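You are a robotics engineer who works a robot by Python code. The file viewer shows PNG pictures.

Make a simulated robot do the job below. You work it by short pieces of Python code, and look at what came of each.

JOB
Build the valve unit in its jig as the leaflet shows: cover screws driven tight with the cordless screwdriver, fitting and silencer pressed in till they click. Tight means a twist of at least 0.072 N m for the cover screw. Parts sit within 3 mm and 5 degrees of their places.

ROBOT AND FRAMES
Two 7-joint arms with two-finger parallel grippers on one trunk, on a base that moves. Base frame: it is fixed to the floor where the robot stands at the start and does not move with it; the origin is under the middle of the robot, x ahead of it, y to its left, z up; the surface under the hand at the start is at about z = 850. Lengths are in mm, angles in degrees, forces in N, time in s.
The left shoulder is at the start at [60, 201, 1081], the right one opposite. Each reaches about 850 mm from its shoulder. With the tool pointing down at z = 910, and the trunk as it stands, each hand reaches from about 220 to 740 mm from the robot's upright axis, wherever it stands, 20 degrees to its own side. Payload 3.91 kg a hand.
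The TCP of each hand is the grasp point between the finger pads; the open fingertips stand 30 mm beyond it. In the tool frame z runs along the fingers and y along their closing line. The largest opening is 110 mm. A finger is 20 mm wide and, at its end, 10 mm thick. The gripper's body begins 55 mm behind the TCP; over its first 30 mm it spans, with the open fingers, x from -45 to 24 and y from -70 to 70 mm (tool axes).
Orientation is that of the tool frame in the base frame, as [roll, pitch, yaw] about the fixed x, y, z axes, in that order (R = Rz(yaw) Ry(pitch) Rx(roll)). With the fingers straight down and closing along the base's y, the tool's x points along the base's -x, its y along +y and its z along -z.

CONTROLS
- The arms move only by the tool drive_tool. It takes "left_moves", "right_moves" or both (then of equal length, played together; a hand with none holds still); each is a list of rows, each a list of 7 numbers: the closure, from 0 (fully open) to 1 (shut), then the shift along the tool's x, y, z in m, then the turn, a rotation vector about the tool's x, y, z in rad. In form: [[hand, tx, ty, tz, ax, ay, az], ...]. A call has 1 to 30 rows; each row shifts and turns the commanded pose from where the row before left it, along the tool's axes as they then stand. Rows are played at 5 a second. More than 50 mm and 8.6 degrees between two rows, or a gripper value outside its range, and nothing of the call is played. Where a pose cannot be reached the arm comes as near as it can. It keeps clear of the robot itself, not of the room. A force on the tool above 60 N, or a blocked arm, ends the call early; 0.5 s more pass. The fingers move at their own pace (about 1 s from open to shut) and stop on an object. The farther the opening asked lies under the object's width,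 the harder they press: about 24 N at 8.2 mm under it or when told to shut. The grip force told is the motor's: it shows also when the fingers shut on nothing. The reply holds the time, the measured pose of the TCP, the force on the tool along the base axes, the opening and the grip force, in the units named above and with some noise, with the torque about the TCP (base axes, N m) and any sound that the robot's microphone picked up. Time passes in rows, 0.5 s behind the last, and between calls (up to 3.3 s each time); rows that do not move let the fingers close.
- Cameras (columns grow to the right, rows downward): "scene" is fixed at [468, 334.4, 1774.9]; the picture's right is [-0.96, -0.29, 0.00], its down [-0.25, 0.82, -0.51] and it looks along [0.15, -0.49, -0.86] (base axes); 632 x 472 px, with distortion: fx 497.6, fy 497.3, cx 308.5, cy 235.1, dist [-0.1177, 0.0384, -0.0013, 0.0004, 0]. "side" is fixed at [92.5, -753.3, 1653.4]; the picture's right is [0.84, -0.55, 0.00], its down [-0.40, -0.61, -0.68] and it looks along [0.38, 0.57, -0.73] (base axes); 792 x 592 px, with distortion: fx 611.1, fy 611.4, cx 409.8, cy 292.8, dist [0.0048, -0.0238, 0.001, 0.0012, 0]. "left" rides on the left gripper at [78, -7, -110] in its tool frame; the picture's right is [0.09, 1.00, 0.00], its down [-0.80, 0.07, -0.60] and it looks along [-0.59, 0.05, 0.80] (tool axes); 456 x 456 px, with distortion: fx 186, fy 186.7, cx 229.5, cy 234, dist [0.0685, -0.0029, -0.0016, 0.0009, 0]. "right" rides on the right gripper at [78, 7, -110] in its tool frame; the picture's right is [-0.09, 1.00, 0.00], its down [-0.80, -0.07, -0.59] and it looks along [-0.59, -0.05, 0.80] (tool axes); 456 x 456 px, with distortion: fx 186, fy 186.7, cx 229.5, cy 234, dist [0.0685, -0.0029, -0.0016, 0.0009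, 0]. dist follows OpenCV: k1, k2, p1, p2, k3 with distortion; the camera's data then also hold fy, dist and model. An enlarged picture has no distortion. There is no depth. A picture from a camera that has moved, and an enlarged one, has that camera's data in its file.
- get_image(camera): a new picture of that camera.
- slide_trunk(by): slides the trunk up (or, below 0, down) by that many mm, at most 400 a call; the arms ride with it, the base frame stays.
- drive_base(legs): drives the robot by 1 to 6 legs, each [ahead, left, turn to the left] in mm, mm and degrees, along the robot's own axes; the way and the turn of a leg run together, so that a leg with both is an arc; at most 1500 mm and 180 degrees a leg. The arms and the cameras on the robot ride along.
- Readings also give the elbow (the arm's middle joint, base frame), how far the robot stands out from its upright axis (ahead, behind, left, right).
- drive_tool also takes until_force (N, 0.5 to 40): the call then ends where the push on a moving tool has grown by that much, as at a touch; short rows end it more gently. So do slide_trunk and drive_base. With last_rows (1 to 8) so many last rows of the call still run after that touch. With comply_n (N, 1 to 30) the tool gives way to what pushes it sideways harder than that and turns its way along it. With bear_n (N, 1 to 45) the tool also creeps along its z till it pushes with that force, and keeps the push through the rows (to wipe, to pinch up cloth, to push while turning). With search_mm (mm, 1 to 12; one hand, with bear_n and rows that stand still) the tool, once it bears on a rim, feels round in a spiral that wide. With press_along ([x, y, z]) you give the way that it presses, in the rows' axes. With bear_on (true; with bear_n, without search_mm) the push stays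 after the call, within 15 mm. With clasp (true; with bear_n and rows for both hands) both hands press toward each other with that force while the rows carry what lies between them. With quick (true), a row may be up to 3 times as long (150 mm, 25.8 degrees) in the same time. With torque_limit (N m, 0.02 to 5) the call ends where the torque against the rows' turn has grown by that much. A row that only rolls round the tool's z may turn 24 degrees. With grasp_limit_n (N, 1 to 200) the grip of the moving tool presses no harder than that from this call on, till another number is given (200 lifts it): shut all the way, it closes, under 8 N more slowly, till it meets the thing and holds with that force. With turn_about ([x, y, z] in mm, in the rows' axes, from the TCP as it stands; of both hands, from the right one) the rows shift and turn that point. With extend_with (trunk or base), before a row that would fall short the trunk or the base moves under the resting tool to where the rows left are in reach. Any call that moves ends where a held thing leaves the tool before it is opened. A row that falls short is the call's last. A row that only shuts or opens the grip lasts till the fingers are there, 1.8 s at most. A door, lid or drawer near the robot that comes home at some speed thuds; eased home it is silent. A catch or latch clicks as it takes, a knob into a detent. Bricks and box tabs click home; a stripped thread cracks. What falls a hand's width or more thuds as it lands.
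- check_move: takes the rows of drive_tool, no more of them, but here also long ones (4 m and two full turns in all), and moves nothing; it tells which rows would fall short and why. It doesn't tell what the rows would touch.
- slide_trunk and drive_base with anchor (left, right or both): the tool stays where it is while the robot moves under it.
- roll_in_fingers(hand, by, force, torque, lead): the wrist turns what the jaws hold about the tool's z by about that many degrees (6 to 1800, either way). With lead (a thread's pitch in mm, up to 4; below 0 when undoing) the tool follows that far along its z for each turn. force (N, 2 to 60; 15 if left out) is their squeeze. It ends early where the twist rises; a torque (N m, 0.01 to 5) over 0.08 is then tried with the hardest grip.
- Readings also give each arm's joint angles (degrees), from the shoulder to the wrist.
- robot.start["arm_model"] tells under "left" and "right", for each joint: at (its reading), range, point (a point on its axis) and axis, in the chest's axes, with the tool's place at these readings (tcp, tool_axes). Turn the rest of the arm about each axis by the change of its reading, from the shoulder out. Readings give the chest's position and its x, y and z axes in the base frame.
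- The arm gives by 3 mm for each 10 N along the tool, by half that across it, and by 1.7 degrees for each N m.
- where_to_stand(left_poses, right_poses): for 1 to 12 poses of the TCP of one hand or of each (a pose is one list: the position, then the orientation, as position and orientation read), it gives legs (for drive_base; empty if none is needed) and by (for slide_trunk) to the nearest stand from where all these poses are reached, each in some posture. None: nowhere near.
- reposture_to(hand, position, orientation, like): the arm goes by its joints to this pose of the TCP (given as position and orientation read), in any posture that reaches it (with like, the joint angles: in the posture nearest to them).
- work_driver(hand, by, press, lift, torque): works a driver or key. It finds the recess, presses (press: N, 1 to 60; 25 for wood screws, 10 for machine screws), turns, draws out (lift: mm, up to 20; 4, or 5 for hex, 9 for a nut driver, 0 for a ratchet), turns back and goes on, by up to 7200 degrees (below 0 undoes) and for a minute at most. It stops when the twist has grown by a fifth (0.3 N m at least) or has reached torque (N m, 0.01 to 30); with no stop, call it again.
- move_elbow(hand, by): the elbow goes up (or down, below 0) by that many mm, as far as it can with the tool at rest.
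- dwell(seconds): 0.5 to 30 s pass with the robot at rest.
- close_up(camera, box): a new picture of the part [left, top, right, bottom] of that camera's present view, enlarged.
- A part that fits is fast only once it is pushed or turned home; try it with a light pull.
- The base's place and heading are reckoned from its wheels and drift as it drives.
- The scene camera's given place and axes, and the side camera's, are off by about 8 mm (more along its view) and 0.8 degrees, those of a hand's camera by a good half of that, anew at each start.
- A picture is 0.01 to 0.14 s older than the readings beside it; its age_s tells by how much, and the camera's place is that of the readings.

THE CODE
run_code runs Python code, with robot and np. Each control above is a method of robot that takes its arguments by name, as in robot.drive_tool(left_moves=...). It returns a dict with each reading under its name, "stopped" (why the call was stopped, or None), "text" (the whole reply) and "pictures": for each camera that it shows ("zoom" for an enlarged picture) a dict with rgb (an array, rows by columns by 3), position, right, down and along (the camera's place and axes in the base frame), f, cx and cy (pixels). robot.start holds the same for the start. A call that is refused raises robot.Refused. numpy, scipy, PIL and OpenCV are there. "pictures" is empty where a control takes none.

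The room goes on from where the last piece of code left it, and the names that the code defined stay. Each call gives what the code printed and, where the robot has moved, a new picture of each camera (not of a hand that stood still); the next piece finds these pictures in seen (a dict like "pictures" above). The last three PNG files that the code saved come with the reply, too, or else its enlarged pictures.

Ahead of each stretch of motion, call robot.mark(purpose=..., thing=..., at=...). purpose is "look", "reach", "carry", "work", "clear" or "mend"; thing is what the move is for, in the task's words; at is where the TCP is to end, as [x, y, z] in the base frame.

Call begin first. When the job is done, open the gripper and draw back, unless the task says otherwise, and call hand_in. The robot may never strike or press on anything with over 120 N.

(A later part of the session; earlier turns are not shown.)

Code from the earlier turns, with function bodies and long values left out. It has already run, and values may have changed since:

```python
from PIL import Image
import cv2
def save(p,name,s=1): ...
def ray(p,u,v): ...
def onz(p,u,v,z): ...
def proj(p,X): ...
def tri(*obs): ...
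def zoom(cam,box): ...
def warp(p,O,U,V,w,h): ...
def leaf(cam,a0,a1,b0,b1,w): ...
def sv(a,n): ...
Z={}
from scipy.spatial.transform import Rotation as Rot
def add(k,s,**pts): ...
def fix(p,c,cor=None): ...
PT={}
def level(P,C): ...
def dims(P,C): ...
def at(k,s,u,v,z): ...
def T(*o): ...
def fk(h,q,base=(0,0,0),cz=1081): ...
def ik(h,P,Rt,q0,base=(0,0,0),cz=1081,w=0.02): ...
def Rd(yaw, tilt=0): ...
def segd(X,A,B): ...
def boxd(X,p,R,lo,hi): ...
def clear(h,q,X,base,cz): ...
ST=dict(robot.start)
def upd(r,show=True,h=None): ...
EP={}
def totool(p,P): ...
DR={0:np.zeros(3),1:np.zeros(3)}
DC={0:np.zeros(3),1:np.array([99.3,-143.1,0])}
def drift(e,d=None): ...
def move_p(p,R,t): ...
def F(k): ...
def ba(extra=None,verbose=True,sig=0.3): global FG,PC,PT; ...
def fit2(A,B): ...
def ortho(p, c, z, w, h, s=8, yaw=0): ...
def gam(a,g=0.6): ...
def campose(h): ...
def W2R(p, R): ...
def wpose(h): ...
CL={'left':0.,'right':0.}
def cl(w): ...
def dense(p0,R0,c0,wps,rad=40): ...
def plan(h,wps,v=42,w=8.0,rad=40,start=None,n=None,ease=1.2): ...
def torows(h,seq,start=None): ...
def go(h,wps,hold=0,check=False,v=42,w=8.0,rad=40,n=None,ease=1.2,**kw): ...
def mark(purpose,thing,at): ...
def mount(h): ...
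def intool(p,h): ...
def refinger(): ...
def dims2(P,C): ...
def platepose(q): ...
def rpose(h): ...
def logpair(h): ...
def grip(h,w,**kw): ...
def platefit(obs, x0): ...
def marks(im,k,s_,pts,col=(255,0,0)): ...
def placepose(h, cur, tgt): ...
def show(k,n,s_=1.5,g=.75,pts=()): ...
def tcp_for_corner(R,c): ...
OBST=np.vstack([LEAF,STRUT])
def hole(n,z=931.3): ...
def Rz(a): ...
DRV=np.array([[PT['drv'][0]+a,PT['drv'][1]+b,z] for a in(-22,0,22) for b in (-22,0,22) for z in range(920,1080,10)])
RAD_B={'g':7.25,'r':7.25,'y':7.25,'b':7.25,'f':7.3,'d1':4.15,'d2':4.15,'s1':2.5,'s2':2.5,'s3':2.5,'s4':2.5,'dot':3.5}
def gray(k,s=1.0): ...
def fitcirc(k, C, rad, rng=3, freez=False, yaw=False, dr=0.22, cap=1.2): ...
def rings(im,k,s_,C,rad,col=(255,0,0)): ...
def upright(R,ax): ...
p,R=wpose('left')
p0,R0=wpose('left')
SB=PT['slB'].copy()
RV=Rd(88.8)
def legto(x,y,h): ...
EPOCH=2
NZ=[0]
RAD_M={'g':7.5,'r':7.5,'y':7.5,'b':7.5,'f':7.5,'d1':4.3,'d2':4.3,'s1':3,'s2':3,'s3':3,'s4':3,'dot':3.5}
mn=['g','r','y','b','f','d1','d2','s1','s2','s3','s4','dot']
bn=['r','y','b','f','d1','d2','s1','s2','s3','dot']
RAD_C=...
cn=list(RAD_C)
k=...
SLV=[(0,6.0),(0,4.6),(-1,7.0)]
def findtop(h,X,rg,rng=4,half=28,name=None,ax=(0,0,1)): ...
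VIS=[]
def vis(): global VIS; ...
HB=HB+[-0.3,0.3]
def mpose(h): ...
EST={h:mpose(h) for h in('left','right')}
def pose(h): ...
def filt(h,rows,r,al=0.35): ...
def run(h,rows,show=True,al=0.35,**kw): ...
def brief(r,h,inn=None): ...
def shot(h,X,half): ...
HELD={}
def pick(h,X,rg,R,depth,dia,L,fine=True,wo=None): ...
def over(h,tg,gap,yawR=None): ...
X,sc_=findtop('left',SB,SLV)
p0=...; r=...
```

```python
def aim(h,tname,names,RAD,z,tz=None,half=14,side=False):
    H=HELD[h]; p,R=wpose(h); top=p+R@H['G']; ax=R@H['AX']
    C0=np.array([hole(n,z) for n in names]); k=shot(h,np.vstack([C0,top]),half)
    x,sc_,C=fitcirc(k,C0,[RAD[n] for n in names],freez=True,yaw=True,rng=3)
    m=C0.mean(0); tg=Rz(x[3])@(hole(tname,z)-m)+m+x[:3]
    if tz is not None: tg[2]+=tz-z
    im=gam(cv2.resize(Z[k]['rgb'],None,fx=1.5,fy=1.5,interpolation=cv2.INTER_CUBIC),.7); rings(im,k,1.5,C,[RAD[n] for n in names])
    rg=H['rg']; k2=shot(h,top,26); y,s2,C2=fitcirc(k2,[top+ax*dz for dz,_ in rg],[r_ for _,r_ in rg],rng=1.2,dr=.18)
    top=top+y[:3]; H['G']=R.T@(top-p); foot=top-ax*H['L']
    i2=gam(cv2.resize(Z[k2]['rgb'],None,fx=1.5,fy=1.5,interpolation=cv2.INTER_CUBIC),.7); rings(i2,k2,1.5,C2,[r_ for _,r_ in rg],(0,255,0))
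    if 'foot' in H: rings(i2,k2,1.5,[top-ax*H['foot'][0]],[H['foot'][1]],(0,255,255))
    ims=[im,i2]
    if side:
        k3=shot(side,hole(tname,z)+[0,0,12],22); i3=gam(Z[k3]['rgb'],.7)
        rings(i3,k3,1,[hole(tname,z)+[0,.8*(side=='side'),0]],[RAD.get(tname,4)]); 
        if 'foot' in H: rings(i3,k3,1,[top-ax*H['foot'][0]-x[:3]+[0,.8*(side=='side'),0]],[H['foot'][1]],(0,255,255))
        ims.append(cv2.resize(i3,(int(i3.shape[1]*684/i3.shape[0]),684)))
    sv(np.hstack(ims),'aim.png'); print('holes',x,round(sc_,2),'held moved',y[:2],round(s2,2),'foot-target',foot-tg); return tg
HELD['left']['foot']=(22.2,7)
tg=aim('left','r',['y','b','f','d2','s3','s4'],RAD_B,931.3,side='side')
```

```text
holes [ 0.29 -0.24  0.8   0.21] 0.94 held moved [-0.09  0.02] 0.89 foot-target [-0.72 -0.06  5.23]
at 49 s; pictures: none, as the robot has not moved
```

View /workdir/runs/start0/aim.png

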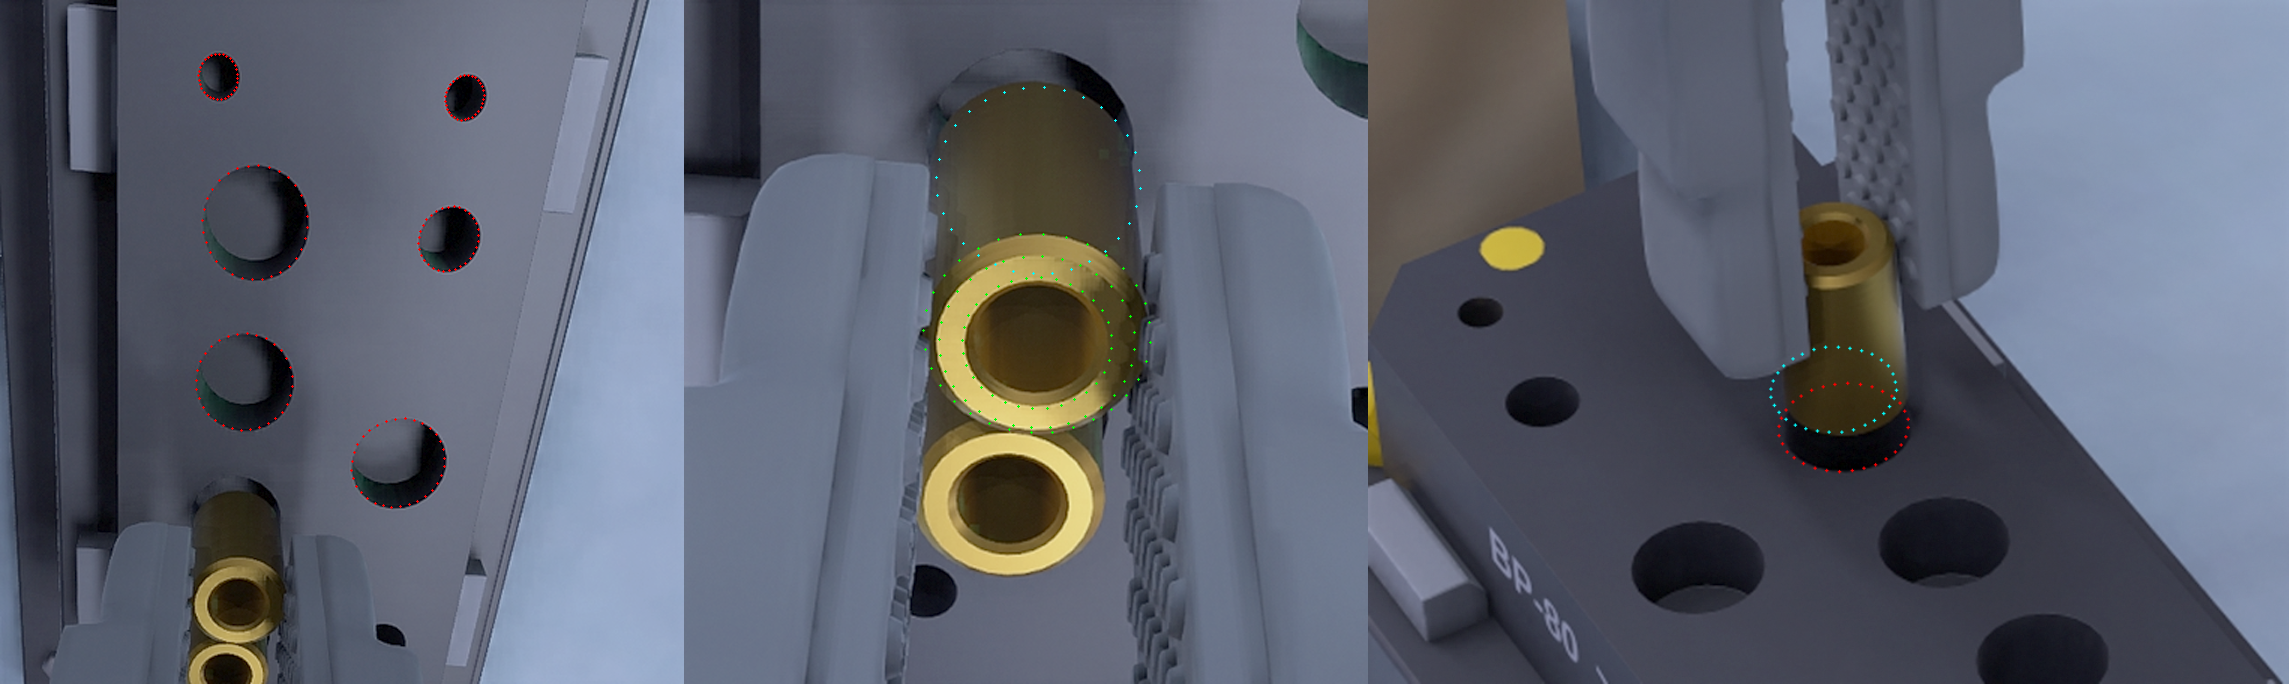

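```python
def sv(a,n):
    im=Image.fromarray(a)
    if im.width>1500: im=im.resize((1500,int(im.height*1500/im.width)),Image.LANCZOS)
    im.save(n)
def insert(h,tg,depth,force=5,extra=(0,0,0),v=2.5):
    P,R=over(h,np.array(tg)+extra,0)
    r=go(h,[(P+[0,0,2.5],R,None,1),(P-[0,0,depth+2.5],R)],v=v,until_force=force)
    H=HELD[h]; p,R=wpose(h); d=p+R@(H['G']-H['L']*H['AX'])-tg; print('foot - rim',d); return r,-d[2]
r,d=insert('left',tg,11.5,extra=(-0.3,0.3,0))
def leave(h,w,thing,up=28):
    p,R=wpose(h); mark('clear',thing,p+[0,0,up]); return grip(h,w)
if d>9:
    leave('left',24,'second sleeve'); p0,R0=wpose('left'); SC=PT['slC'].copy(); mark('reach','third sleeve',SC+[0,0,21.5])
    r=go('left',[(p0+[0,0,40],R0,None,22),([560,10,1005],RV,cl(32),60),([SC[0]+4,SC[1]-10,985],RV,None,30),(SC+[0,0,70],RV)],check=True)
    q=np.array(ST['left_joint angles']); B2=tuple(ST['robot x, y, heading'])
    MAN=np.array([[PT['man'][0]+a,PT['man'][1]+b,z] for a in(-14,14) for b in (-14,14) for z in range(920,1050,10)])
    for p,R,c in r+[(SC+[0,0,21.5],RV,0)]:
        q,e=ik('left',p,R,q,B2,1146); d_=clear('left',q,np.vstack([OBST,DRV,MAN]),B2,1146); print(p.round(),q.round(),min(d_,key=d_.get),min(d_.values()).round(),round(d_['fore']),fk('left',q,B2,1146)[2][3].round())
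```

```text
[50.1] left W[445.4  -52.08 977.82] inn[ 1.57 -0.65  0.  ] F[-0.6, -1.0, -0.4] w12.8 g22.6 q[-63  58 -50 105  33  45  89] stop:stopped in row 5 (left hand): the force on the tool changed by as much as was asked; the commanded pose now lies on the row's line, as far along as the tool got 
foot - rim [0.31 0.11 0.53]
at 50 s; pictures: scene, left, side
```

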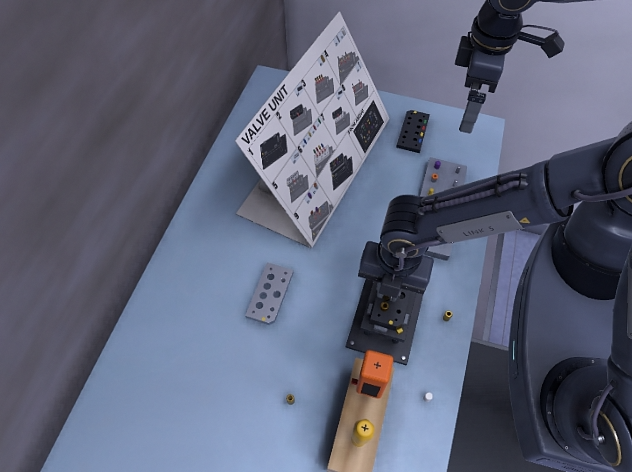

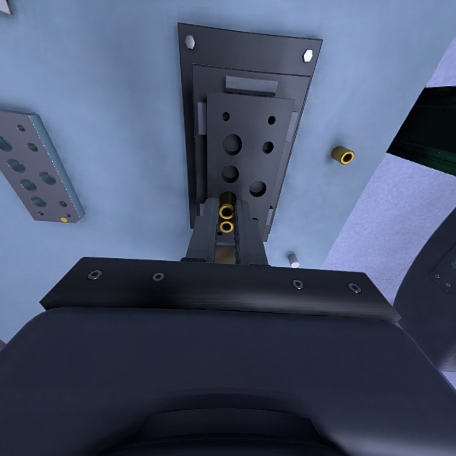

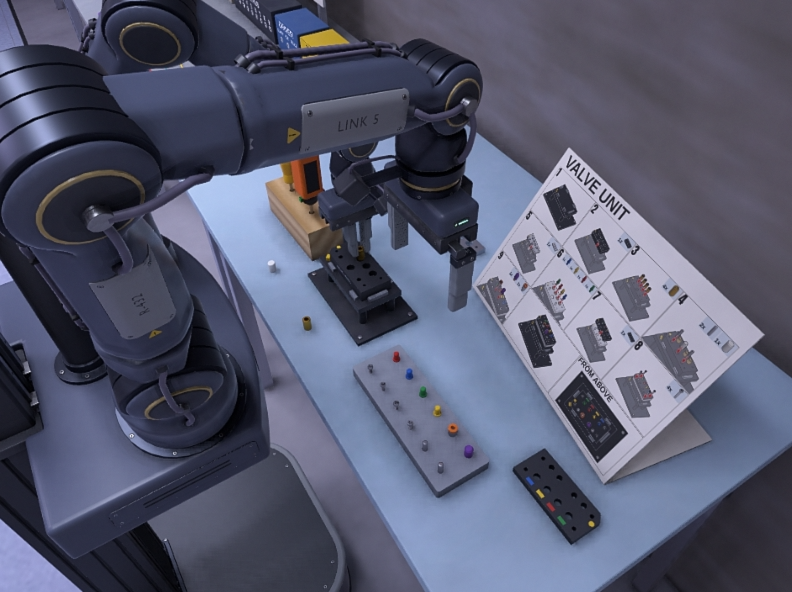

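```python
tg=aim('left','r',['y','b','f','d2','s3','s4'],RAD_B,931.3,side='side')
Q,t=drift(2); print(Q@mpose('left')[0]+t, wpose('left')[0])
```

```text
holes [-0.39 -0.7   1.15  0.16] 0.95 held moved [0.08 0.05] 0.9 foot-target [1.03 0.64 0.18]
[446.4  -52.52 977.76] [445.4  -52.08 977.82]
at 50 s; pictures: aim.png
```

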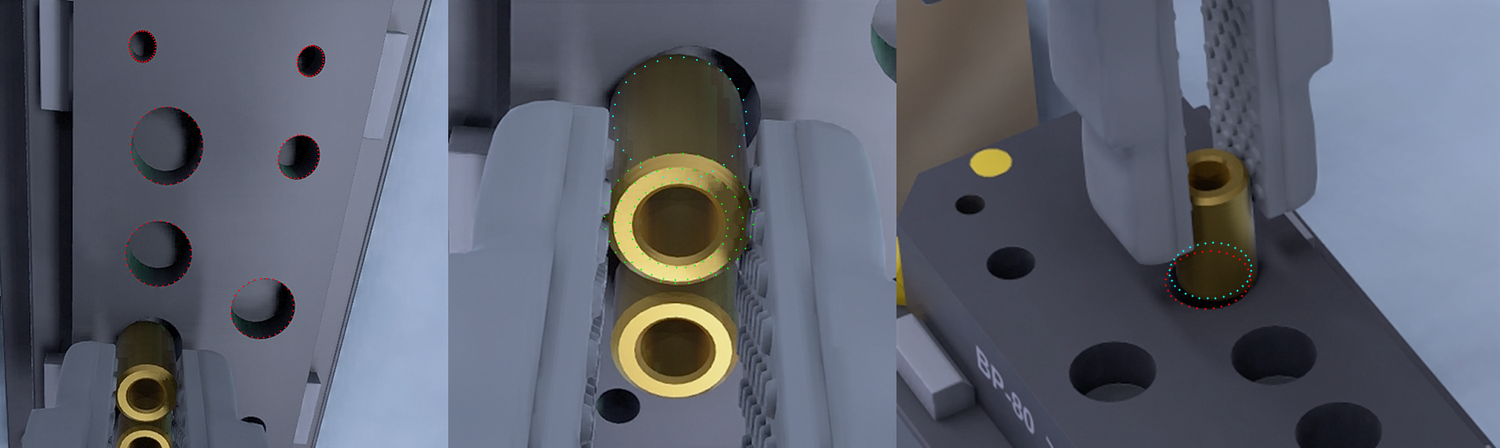

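```python
def insert(h,tg,depth,force=11,extra=(0,0,0),v=2.0):
    P,R=over(h,np.array(tg)+extra,0); z0=wpose(h)[0][2]-P[2]
    r=go(h,[(P+[0,0,min(2.5,max(z0,0.6))],R,None,0.5),(P-[0,0,depth+2.5],R)],v=v,until_force=force)
    H=HELD[h]; p,R=wpose(h); d=p+R@(H['G']-H['L']*H['AX'])-tg; print('foot - rim',d); return r,-d[2]
r,d=insert('left',tg,11.5,extra=(-0.25,0.2,0))
if d>9:
    leave('left',24,'second sleeve'); p0,R0=wpose('left'); SC=PT['slC'].copy(); mark('reach','third sleeve',SC+[0,0,21.5])
    wps=[(p0+[0,0,40],R0,None,22),([560,10,1005],RV,cl(32),60),([SC[0]+4,SC[1]-10,985],RV,None,30),(SC+[0,0,60],RV)]
    r=go('left',wps,check=True)
    q=np.array(ST['left_joint angles']); B2=tuple(ST['robot x, y, heading'])
    MAN=np.array([[PT['man'][0]+a,PT['man'][1]+b,z] for a in(-14,14) for b in (-14,14) for z in range(920,1050,10)])
    for p,R,c in r+[(SC+[0,0,21.5],RV,0)]:
        q,e=ik('left',p,R,q,B2,1146); d_=clear('left',q,np.vstack([OBST,DRV,MAN]),B2,1146); print(p.round(),q.round(),min(d_,key=d_.get),min(d_.values()).round(),round(d_['fore']),fk('left',q,B2,1146)[2][3].round())
```

```text
[52.4] left W[443.97 -52.94 964.48] inn[-0.61 -1.33  2.42] F[0.8, 1.6, 7.2] w12.8 g22.4 q[-62  59 -49 105  34  43  89] stop:None 
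foot - rim [ -0.38  -0.22 -13.16]
[53.6] left W[444.49 -52.7  964.32] inn[ 1.5   0.69 -0.44] F[0.1, 0.07, 0.14] w23.7 g0.1 q[-62  59 -49 105  34  44  89] stop:None 
10 rows every row is in reach
[444. -53. 980.] [-63.  58. -50. 104.  33.  46.  90.] body 105.0 142 [ 220.  -48. 1402.]
[ 464.  -42. 1004.] [-62.  56. -53. 101.  30.  51.  90.] body 94.0 150 [ 223.  -38. 1407.]
[ 498.  -24. 1005.] [-56.  58. -53.  95.  30.  53.  87.] body 75.0 141 [ 249.  -31. 1398.]
[ 530.   -3. 1004.] [-51.  59. -53.  89.  29.  55.  85.] body 54.0 138 [ 274.  -20. 1387.]
[ 554.   28. 1002.] [-45.  59. -53.  86.  28.  56.  82.] body 33.0 132 [ 295.   -5. 1379.]
[564.  65. 997.] [-41.  59. -53.  85.  28.  56.  78.] body 32.0 123 [ 310.   14. 1376.]
[566. 103. 992.] [-36.  57. -53.  85.  28.  55.  73.] body 34.0 117 [ 320.   34. 1375.]
[569. 140. 983.] [-32.  57. -53.  85.  27.  54.  69.] body 36.0 111 [ 332.   54. 1371.]
[567. 157. 949.] [-28.  59. -51.  86.  29.  50.  66.] body 34.0 87 [ 348.   64. 1356.]
[566. 160. 934.] [-26.  60. -50.  86.  30.  48.  65.] body 33.0 75 [ 354.   66. 1348.]
[566. 160. 895.] [-23.  64. -47.  86.  32.  44.  64.] body 33.0 52 [ 371.   68. 1326.]
at 54 s; pictures: scene, left, side
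```

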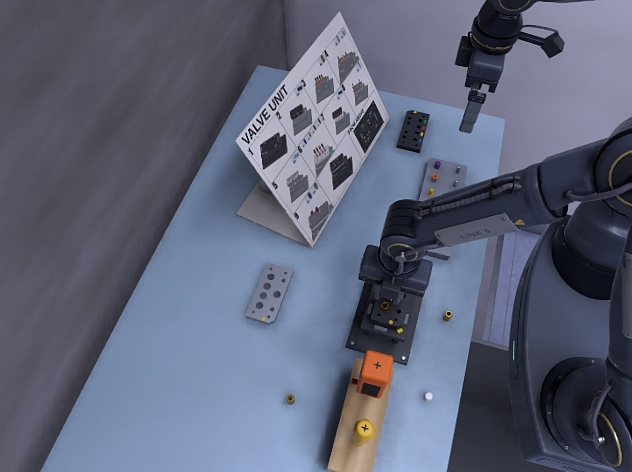

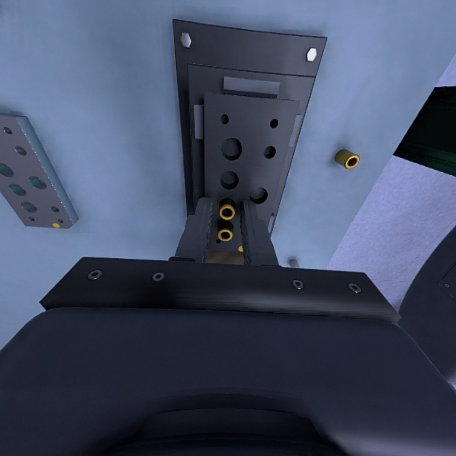

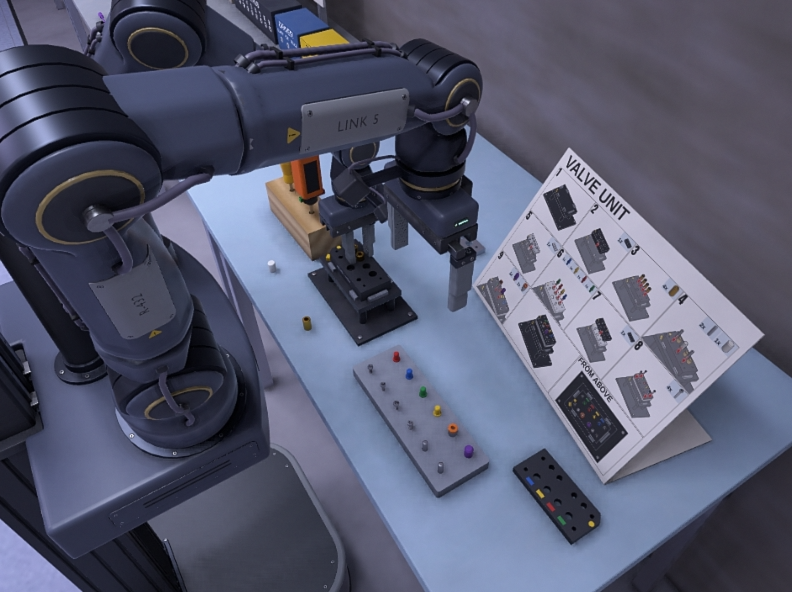

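```python
wps=[(p0+[0,0,40],R0,None,22),([585,0,1005],RV,cl(32),60),([SC[0]+14,SC[1]-30,975],RV,None,30),(SC+[0,0,58],RV)]
r=go('left',wps,ease=1.8,al=0.2)
X,sc_=findtop('left',SC,SLV); print(X-SC,sc_)
r=pick('left',X,SLV,RV,8.5,14,23.2)
if r and not r['stopped'] and r['left_grip_width']>10:
    HELD['left']['foot']=(22.2,7)
    P,R=over('left',hole('y'),6,RV); mark('carry','third sleeve',P-[0,0,17]); p0,_=wpose('left')
    r=go('left',[(p0+[6,0,60],R,None,40),([580,-20,1005],R,None,70),([P[0],P[1],1002],R,None,18),(P,R)],ease=2.2,hold=1,al=0.2)
    tg=aim('left','y',['b','f','d2','s3','s4'],RAD_B,931.3,side='side'); print(mpose('left')[0]-EST['left'][0])
VIS=[]
```

```text
[56.3] left W[565.72 159.66 931.18] inn[ 0.64  0.08 -2.83] F[-0.3, -0.2, 0.6] w31.8 g0.1 q[-26  60 -50  86  30  47  65] stop:None 
[0.93 1.55 0.  ] 0.969769264262595
[57.2] left W[566.43 160.88 894.72] inn[-0.25 -0.91 -1.51] F[0.4, 0.0, -0.1] w31.8 g0.1 q[-23  64 -47  86  31  44  63] stop:None 
before closing, top in tool [ 1.51 -0.49 20.97] 0.95
[58.0] left W[566.23 160.68 894.18] inn[-0.57 -0.56 -1.56] F[0.09, -0.19, 0.11] w12.8 g22.0 q[-23  64 -47  86  31  44  64] stop:None 
held top in tool [ 1.31  0.2  20.43] 0.88
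[60.9] left W[444.52 -74.36 980.66] inn[ 0.03  0.64 -1.32] F[-0.3, 0.1, 0.9] w12.8 g22.0 q[-64  59 -50 102  33  47  93] stop:None 
holes [ 0.39 -1.78  0.91 -0.22] 0.88 held moved [ 0.05 -0.04] 0.88 foot-target [-0.44  1.93  4.82]
[-0.01  0.49 -1.02]
at 61 s; pictures: scene, left, side, aim.png
```

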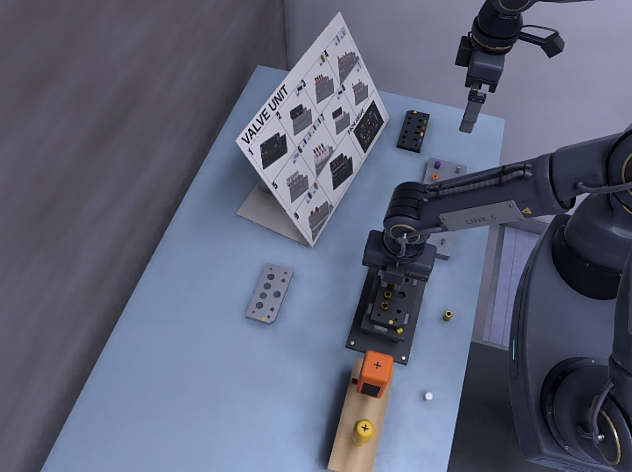

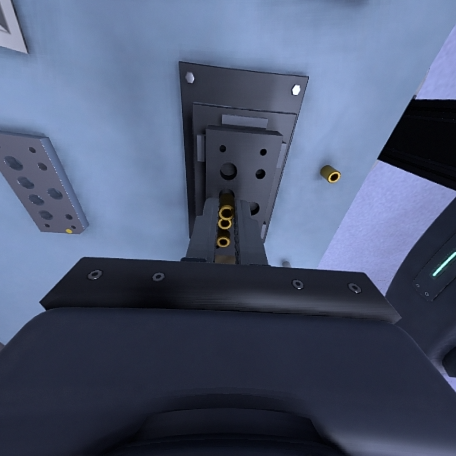

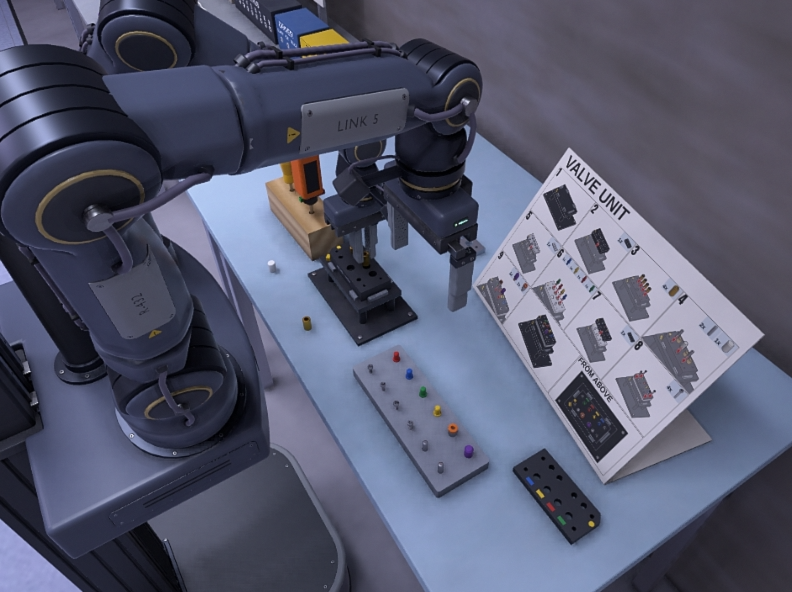

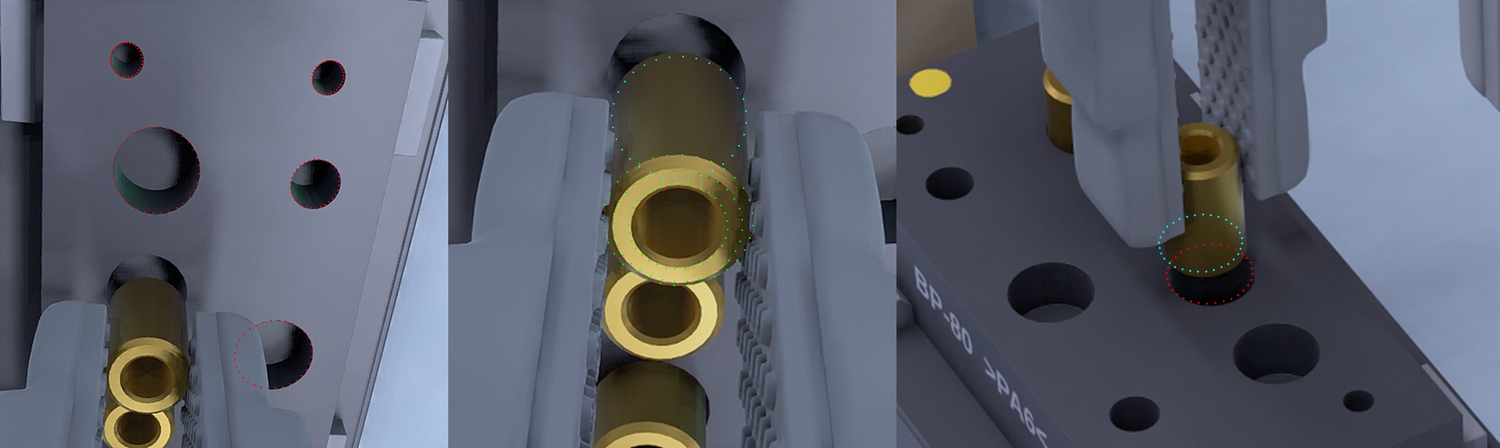

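```python
r,d=insert('left',tg,11.5,extra=(-0.25,0.8,0))
if d>9:
    leave('left',24,'third sleeve'); p0,R0=wpose('left'); SA=PT['slA'].copy(); mark('reach','fourth sleeve',SA+[0,0,21.5])
    wps=[(p0+[0,0,38],R0,None,20),([SA[0]+8,SA[1],1000],RV,cl(30),40),(SA+[0,0,58],RV)]
    seq=go('left',wps+[(SA+[0,0,21.5],RV)],check=True)
```

```text
[63.3] left W[444.92 -74.91 962.65] inn[0.68 1.63 2.34] F[-2.5, -0.2, 5.5] w12.8 g21.9 q[-63  61 -48 102  34  45  92] stop:None 
foot - rim [ -0.12   1.38 -13.18]
[64.5] left W[444.66 -75.15 963.02] inn[-0.74 -0.7   1.04] F[-0.46, 0.05, 0.49] w23.6 g0.1 q[-63  61 -48 102  34  45  92] stop:None 
7 rows every row is in reach
at 65 s; pictures: scene, left, side
```

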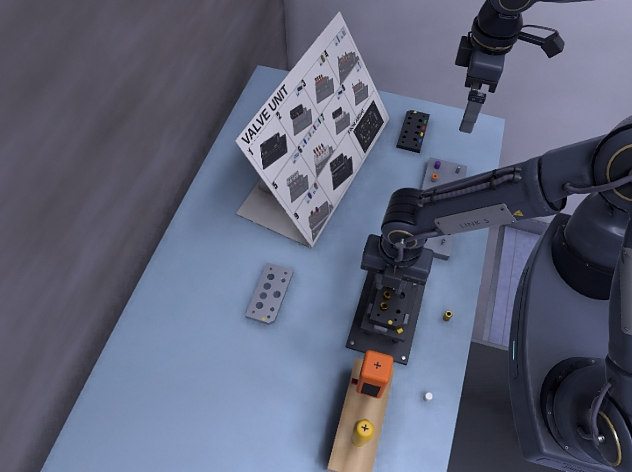

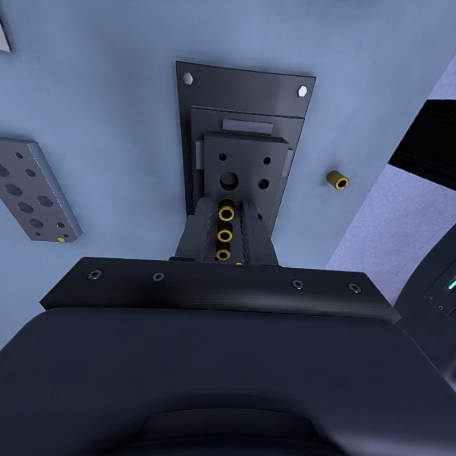

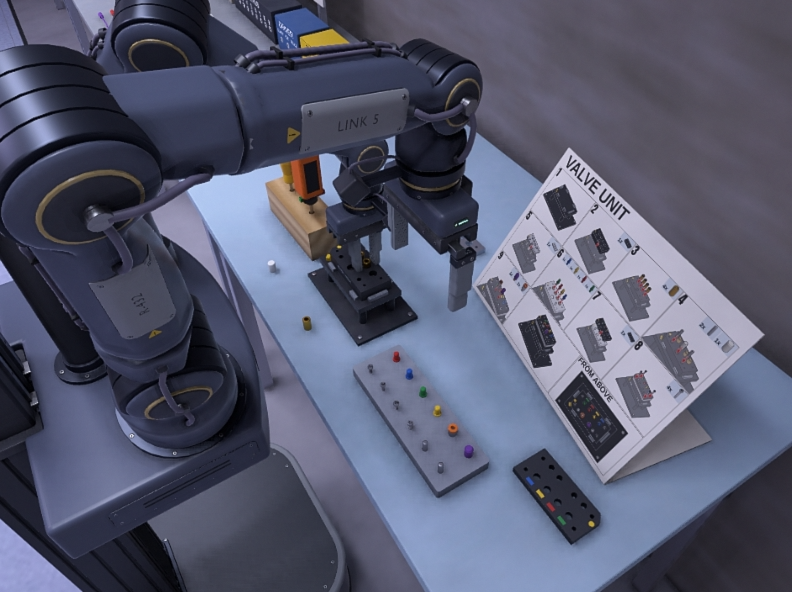

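```python
def insert(h,tg,depth,force=11,extra=(0,0,0),v=2.0):
    P,R=over(h,np.array(tg)+extra,0); z0=wpose(h)[0][2]-P[2]
    r=go(h,[(P+[0,0,min(2.5,max(z0,0.6))],R,None,0.5),(P-[0,0,depth+2.0],R)],v=v,until_force=force,al=0.0)
    H=HELD[h]; p,R=wpose(h); d=p+R@(H['G']-H['L']*H['AX'])-tg; d[2]+=0.3*max(r[h+'_force'][2],0); print('foot - rim',d); return r,-d[2]
r=go('left',wps,ease=1.8,al=0.35)
X,sc_=findtop('left',SA,SLV); print(X-SA,sc_)
r=pick('left',X,SLV,RV,8.5,14,23.2)
if r and not r['stopped'] and r['left_grip_width']>10:
    HELD['left']['foot']=(22.2,7)
    P,R=over('left',hole('b'),6,RV); mark('carry','fourth sleeve',P-[0,0,17]); p0,_=wpose('left')
    r=go('left',[([p0[0]+8,p0[1],1002],R,None,45),([P[0],P[1],1002],R,None,18),(P,R)],ease=2.2,hold=1,al=0.2)
    tg=aim('left','b',['d2','s3','s4','f'],RAD_B,931.3,side='side'); print(mpose('left')[0]-EST['left'][0])
VIS=[]
```

```text
[66.4] left W[319.8  -79.29 931.85] inn[ 0.31 -0.62  0.08] F[0.6, 0.0, 0.3] w30.3 g0.1 q[-74  57 -40 124  42  28  93] stop:None 
[-0.57 -1.15  0.  ] 0.9822468868042874
[67.5] left W[319.34 -80.33 895.23] inn[ 0.62 -0.3  -0.27] F[-0.7, -0.2, 0.2] w30.3 g0.0 q[-68  62 -33 123  46  21  90] stop:None 
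before closing, top in tool [-1.65  0.38 21.4 ] 0.97
[68.2] left W[319.5  -80.89 894.83] inn[ 0.45 -1.59 -1.15] F[-0.24, -0.1, 0.17] w13.0 g24.2 q[-68  62 -33 123  46  21  90] stop:None 
held top in tool [-2.16  0.17 21.  ] 0.92
[70.4] left W[444.03 -99.86 981.1 ] inn[-0.07  0.22 -2.01] F[-0.5, -0.6, -0.6] w12.8 g24.1 q[-66  61 -49 100  34  48  96] stop:None 
holes [ 0.46 -1.43  2.13 -0.8 ] 0.68 held moved [ 0.03 -0.08] 0.89 foot-target [-0.44  1.64  3.47]
[-0.04  0.2  -1.61]
at 70 s; pictures: scene, left, side, aim.png
```

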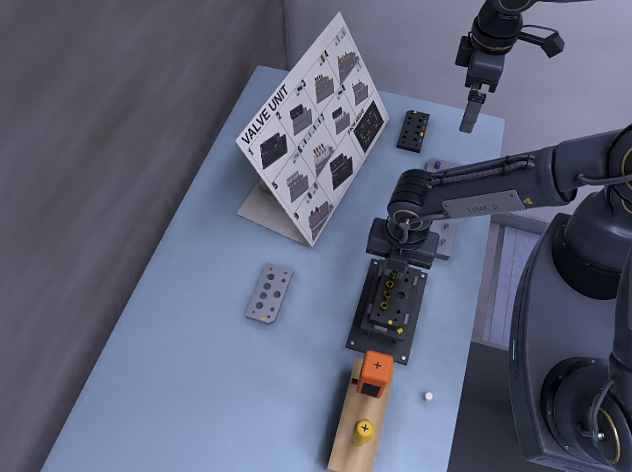

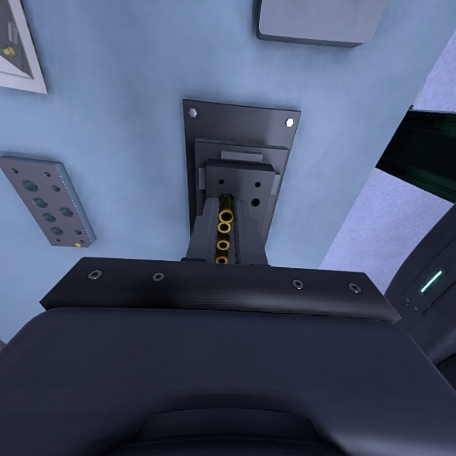

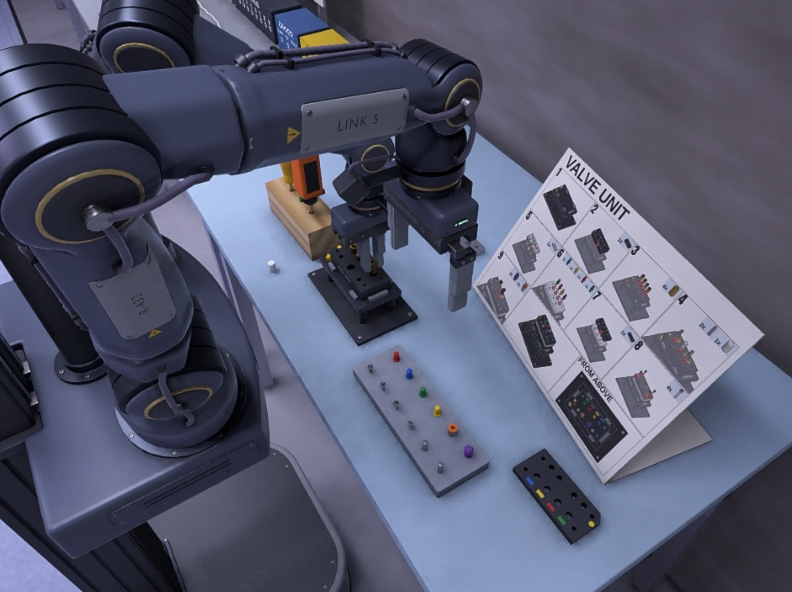

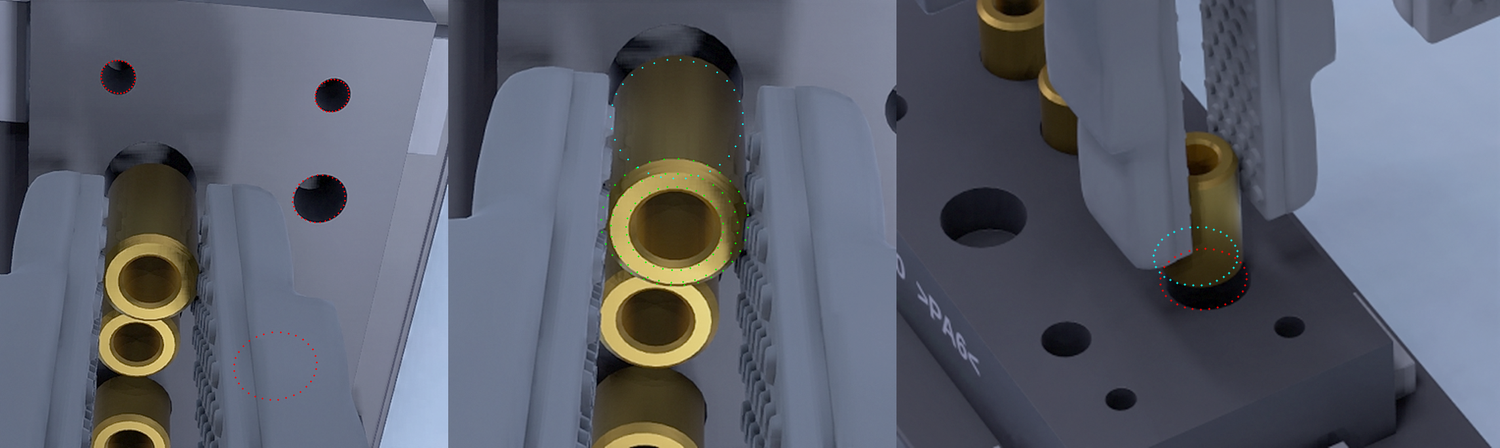

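```python
r,d=insert('left',tg,11.5,extra=(0,0.8,0))
if d>9:
    leave('left',24,'fourth sleeve'); p0,R0=wpose('left'); FI=PT['filt'].copy(); print(FI); mark('reach','filter',FI+[0,0,23])
    R00=Rd(-0.75)
    wps=[(p0+[0,0,38],R0,None,20),([350,-30,1000],Rd(40),cl(30),50),([FI[0],FI[1]-5,965],Rd(2),None,25),(FI+[0,0,58],R00)]
    seq=go('left',wps+[(FI+[0,0,23],R00)],check=True)
    q=np.array(ST['left_joint angles']); o=[]
    for p,R,c in seq:
        q,e=ik('left',p,R,q,B2,1146); d_=clear('left',q,np.vstack([DRV,MAN]),B2,1146); o.append((min(d_,key=d_.get),int(min(d_.values()))))
    print(o,q.round())
```

```text
[72.6] left W[ 444.47 -100.71  964.14] inn[ 0.44  0.88 -0.11] F[-1.3, 1.0, 5.0] w12.8 g24.2 q[-65  63 -47 100  34  46  95] stop:None 
foot - rim [  0.    0.8 -12. ]
[73.8] left W[ 444.65 -100.52  964.26] inn[0.53 0.53 0.35] F[-0.2, -0.27, -0.02] w23.6 g0.1 q[-65  63 -47 100  34  46  95] stop:None 
[328.09  86.07 870.  ]
15 rows every row is in reach
[('wr', 148), ('body', 143), ('body', 130), ('body', 117), ('body', 106), ('body', 96), ('body', 86), ('body', 76), ('body', 66), ('body', 55), ('body', 47), ('body', 43), ('body', 43), ('body', 42), ('wr', 37)] [-31.  46. -27. 136.  -3.   5.  13.]
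at 74 s; pictures: scene, left, side
```

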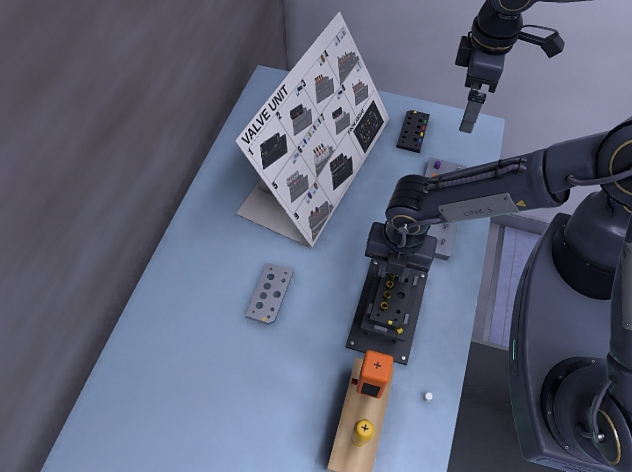

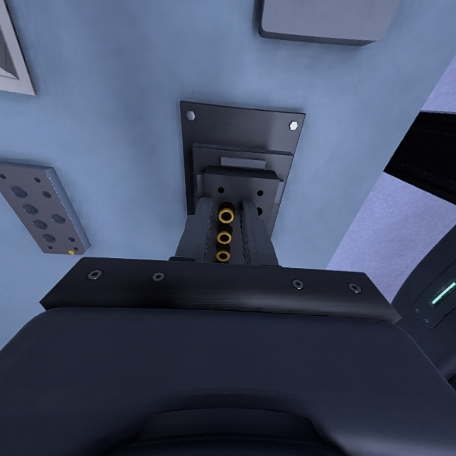

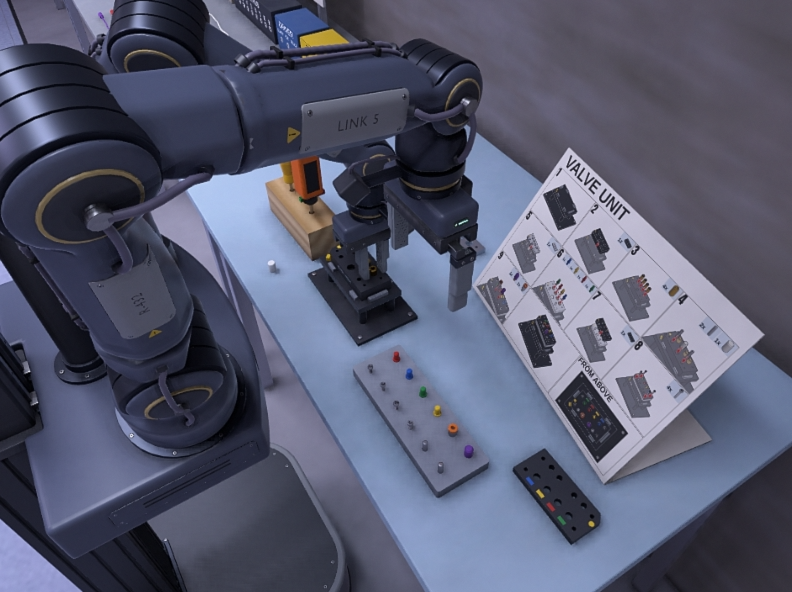

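```python
r=go('left',wps,ease=1.8,al=0.35)
FIL=[(0,6.1),(-0.9,7.0)]
X,sc_=findtop('left',FI,FIL,half=22); print(X-FI,sc_); vis()
```

```text
[77.3] left W[327.81  86.26 926.76] inn[-0.81  0.52 -3.56] F[0.5, -0.7, -0.2] w29.7 g0.1 q[-35  38 -31 137  -3  12  12] stop:None 
[ 1.65 -0.42  0.  ] 0.5325992924039545
at 77 s; pictures: scene, left, side, v.png
```

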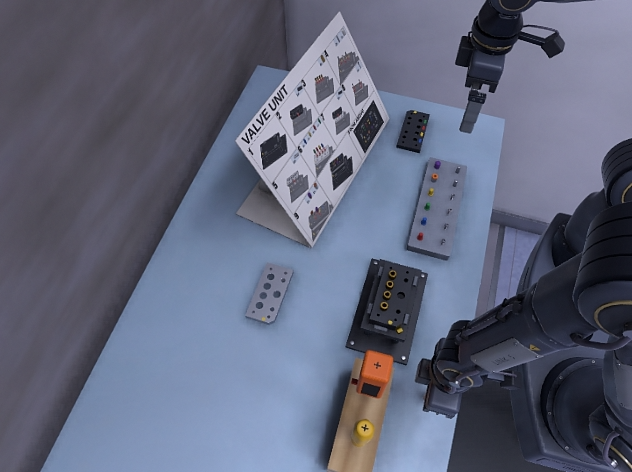

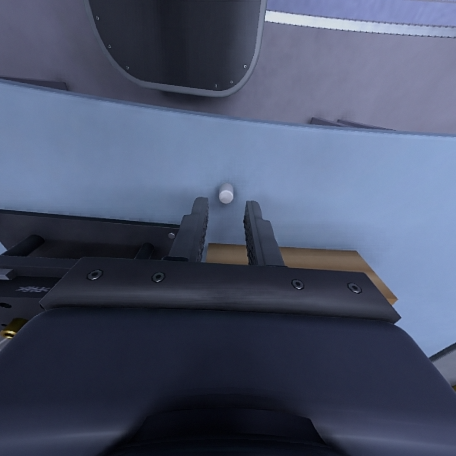

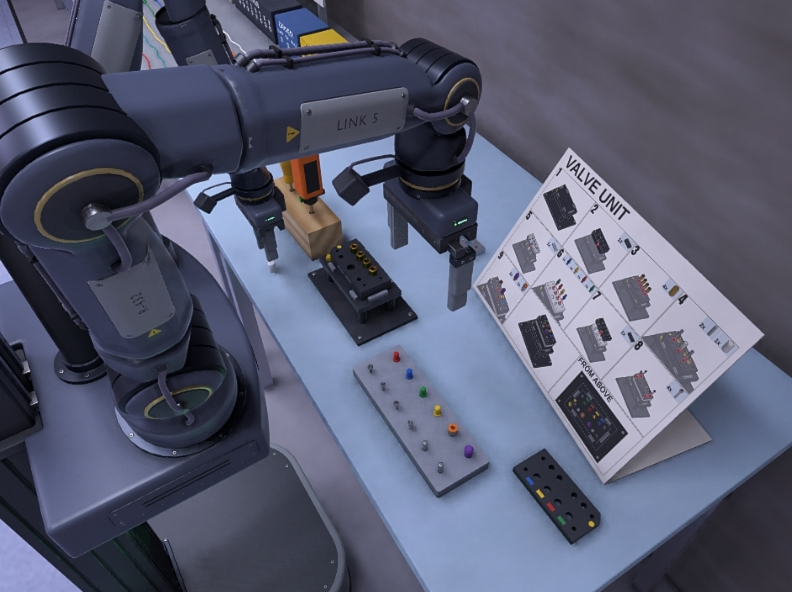

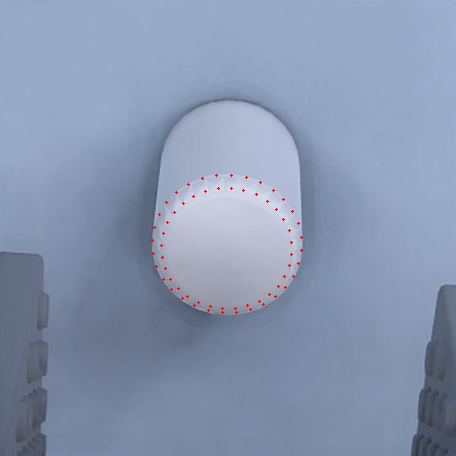

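```python
FIL=[(0,6.0),(-1.3,7.0),(-18.3,7.0)]
r=pick('left',FI+[1,-0.5,0],FIL,R00,7.0,14,19.5)
if r and not r['stopped'] and r['left_grip_width']>10:
    HELD['left']['foot']=(18.3,7)
    P,R=over('left',hole('f'),6,R00); mark('carry','filter',P-[0,0,16]); p0,_=wpose('left')
    r=go('left',[([p0[0],p0[1]-5,1000],R,None,40),([360,-40,1002],R,None,50),([P[0],P[1],1000],R,None,16),(P,R)],ease=2.2,hold=1,al=0.2)
    tg=aim('left','f',['d1','d2','s1','s4','s2','s3','dot'],RAD_B,931.3,side='side'); print(mpose('left')[0]-EST['left'][0])
vis()
```

```text
[78.9] left W[329.39  86.22 892.63] inn[ 0.86  1.85 -1.08] F[0.2, -0.1, 0.6] w29.7 g0.1 q[-30  46 -28 136  -3   5  12] stop:None 
before closing, top in tool [-0.14 -0.88 22.62] 0.51
[79.7] left W[329.47  86.69 892.21] inn[ 0.22  1.33 -1.19] F[0.0, 0.29, -0.17] w12.7 g22.0 q[-30  46 -28 136  -3   5  12] stop:None 
held top in tool [-0.36  0.79 22.21] 0.59
[82.2] left W[419.21 -65.76 978.78] inn[ 1.06 -2.7  -1.13] F[-0.5, -0.2, -0.4] w12.7 g22.4 q[-52  48 -29 108   6  38  25] stop:None 
holes [ 0.41  1.56  2.3  -0.37] 0.99 held moved [-0.55 -0.41] 0.63 foot-target [-0.67 -2.58  3.47]
[ 0.84 -2.2  -0.93]
at 82 s; pictures: scene, left, side, aim.png, v.png
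```

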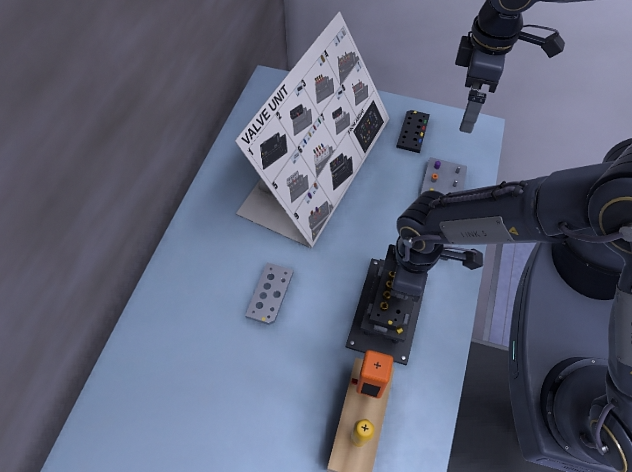

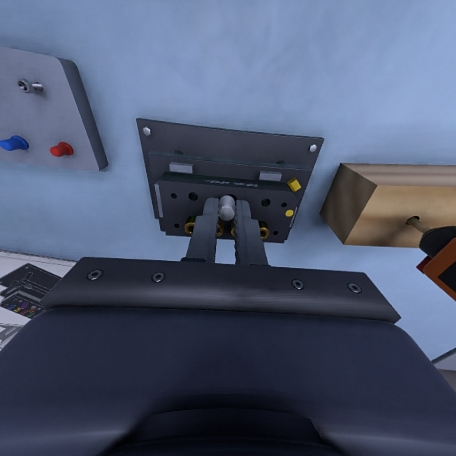

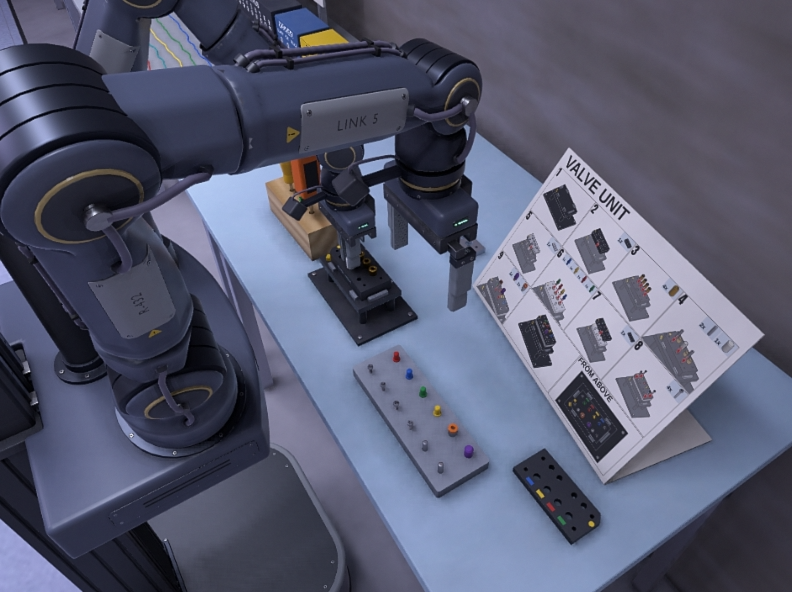

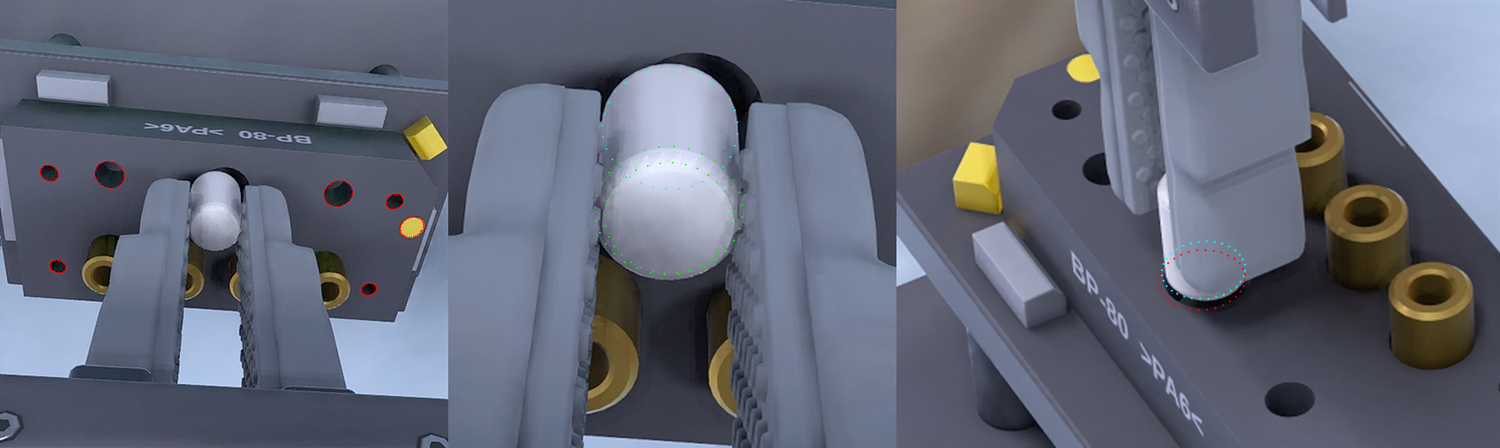

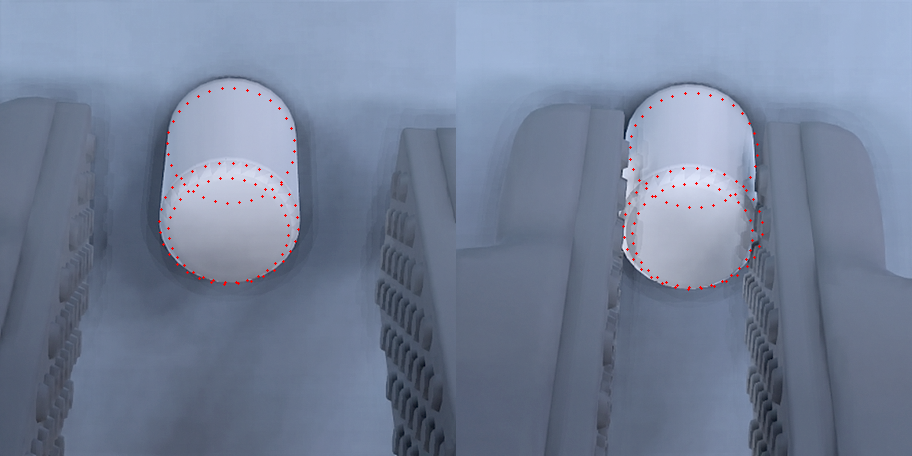

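```python
FIL=[(0,6.0),(-1.3,7.0),(-19.8,7.0)]; H=HELD['left']; H['rg']=FIL; H['G']=H['G']+1.5*H['AX']; H['L']=21; H['foot']=(19.8,7)
upd(robot.dwell(seconds=1.0),False)
tg=aim('left','f',['d1','d2','s1','s4','s2','s3','dot'],RAD_B,931.3,side='side'); print(mpose('left')[0]-EST['left'][0], rpose('left')[0]-EST['left'][0])
```

```text
holes [ 0.68  1.75  1.88 -0.35] 0.99 held moved [-0.49 -0.03] 0.72 foot-target [-1.45 -2.79  3.89]
[ 0.64 -2.42 -0.52] [ 0.12 -3.8  -1.48]
at 83 s; pictures: scene, side, aim.png
```

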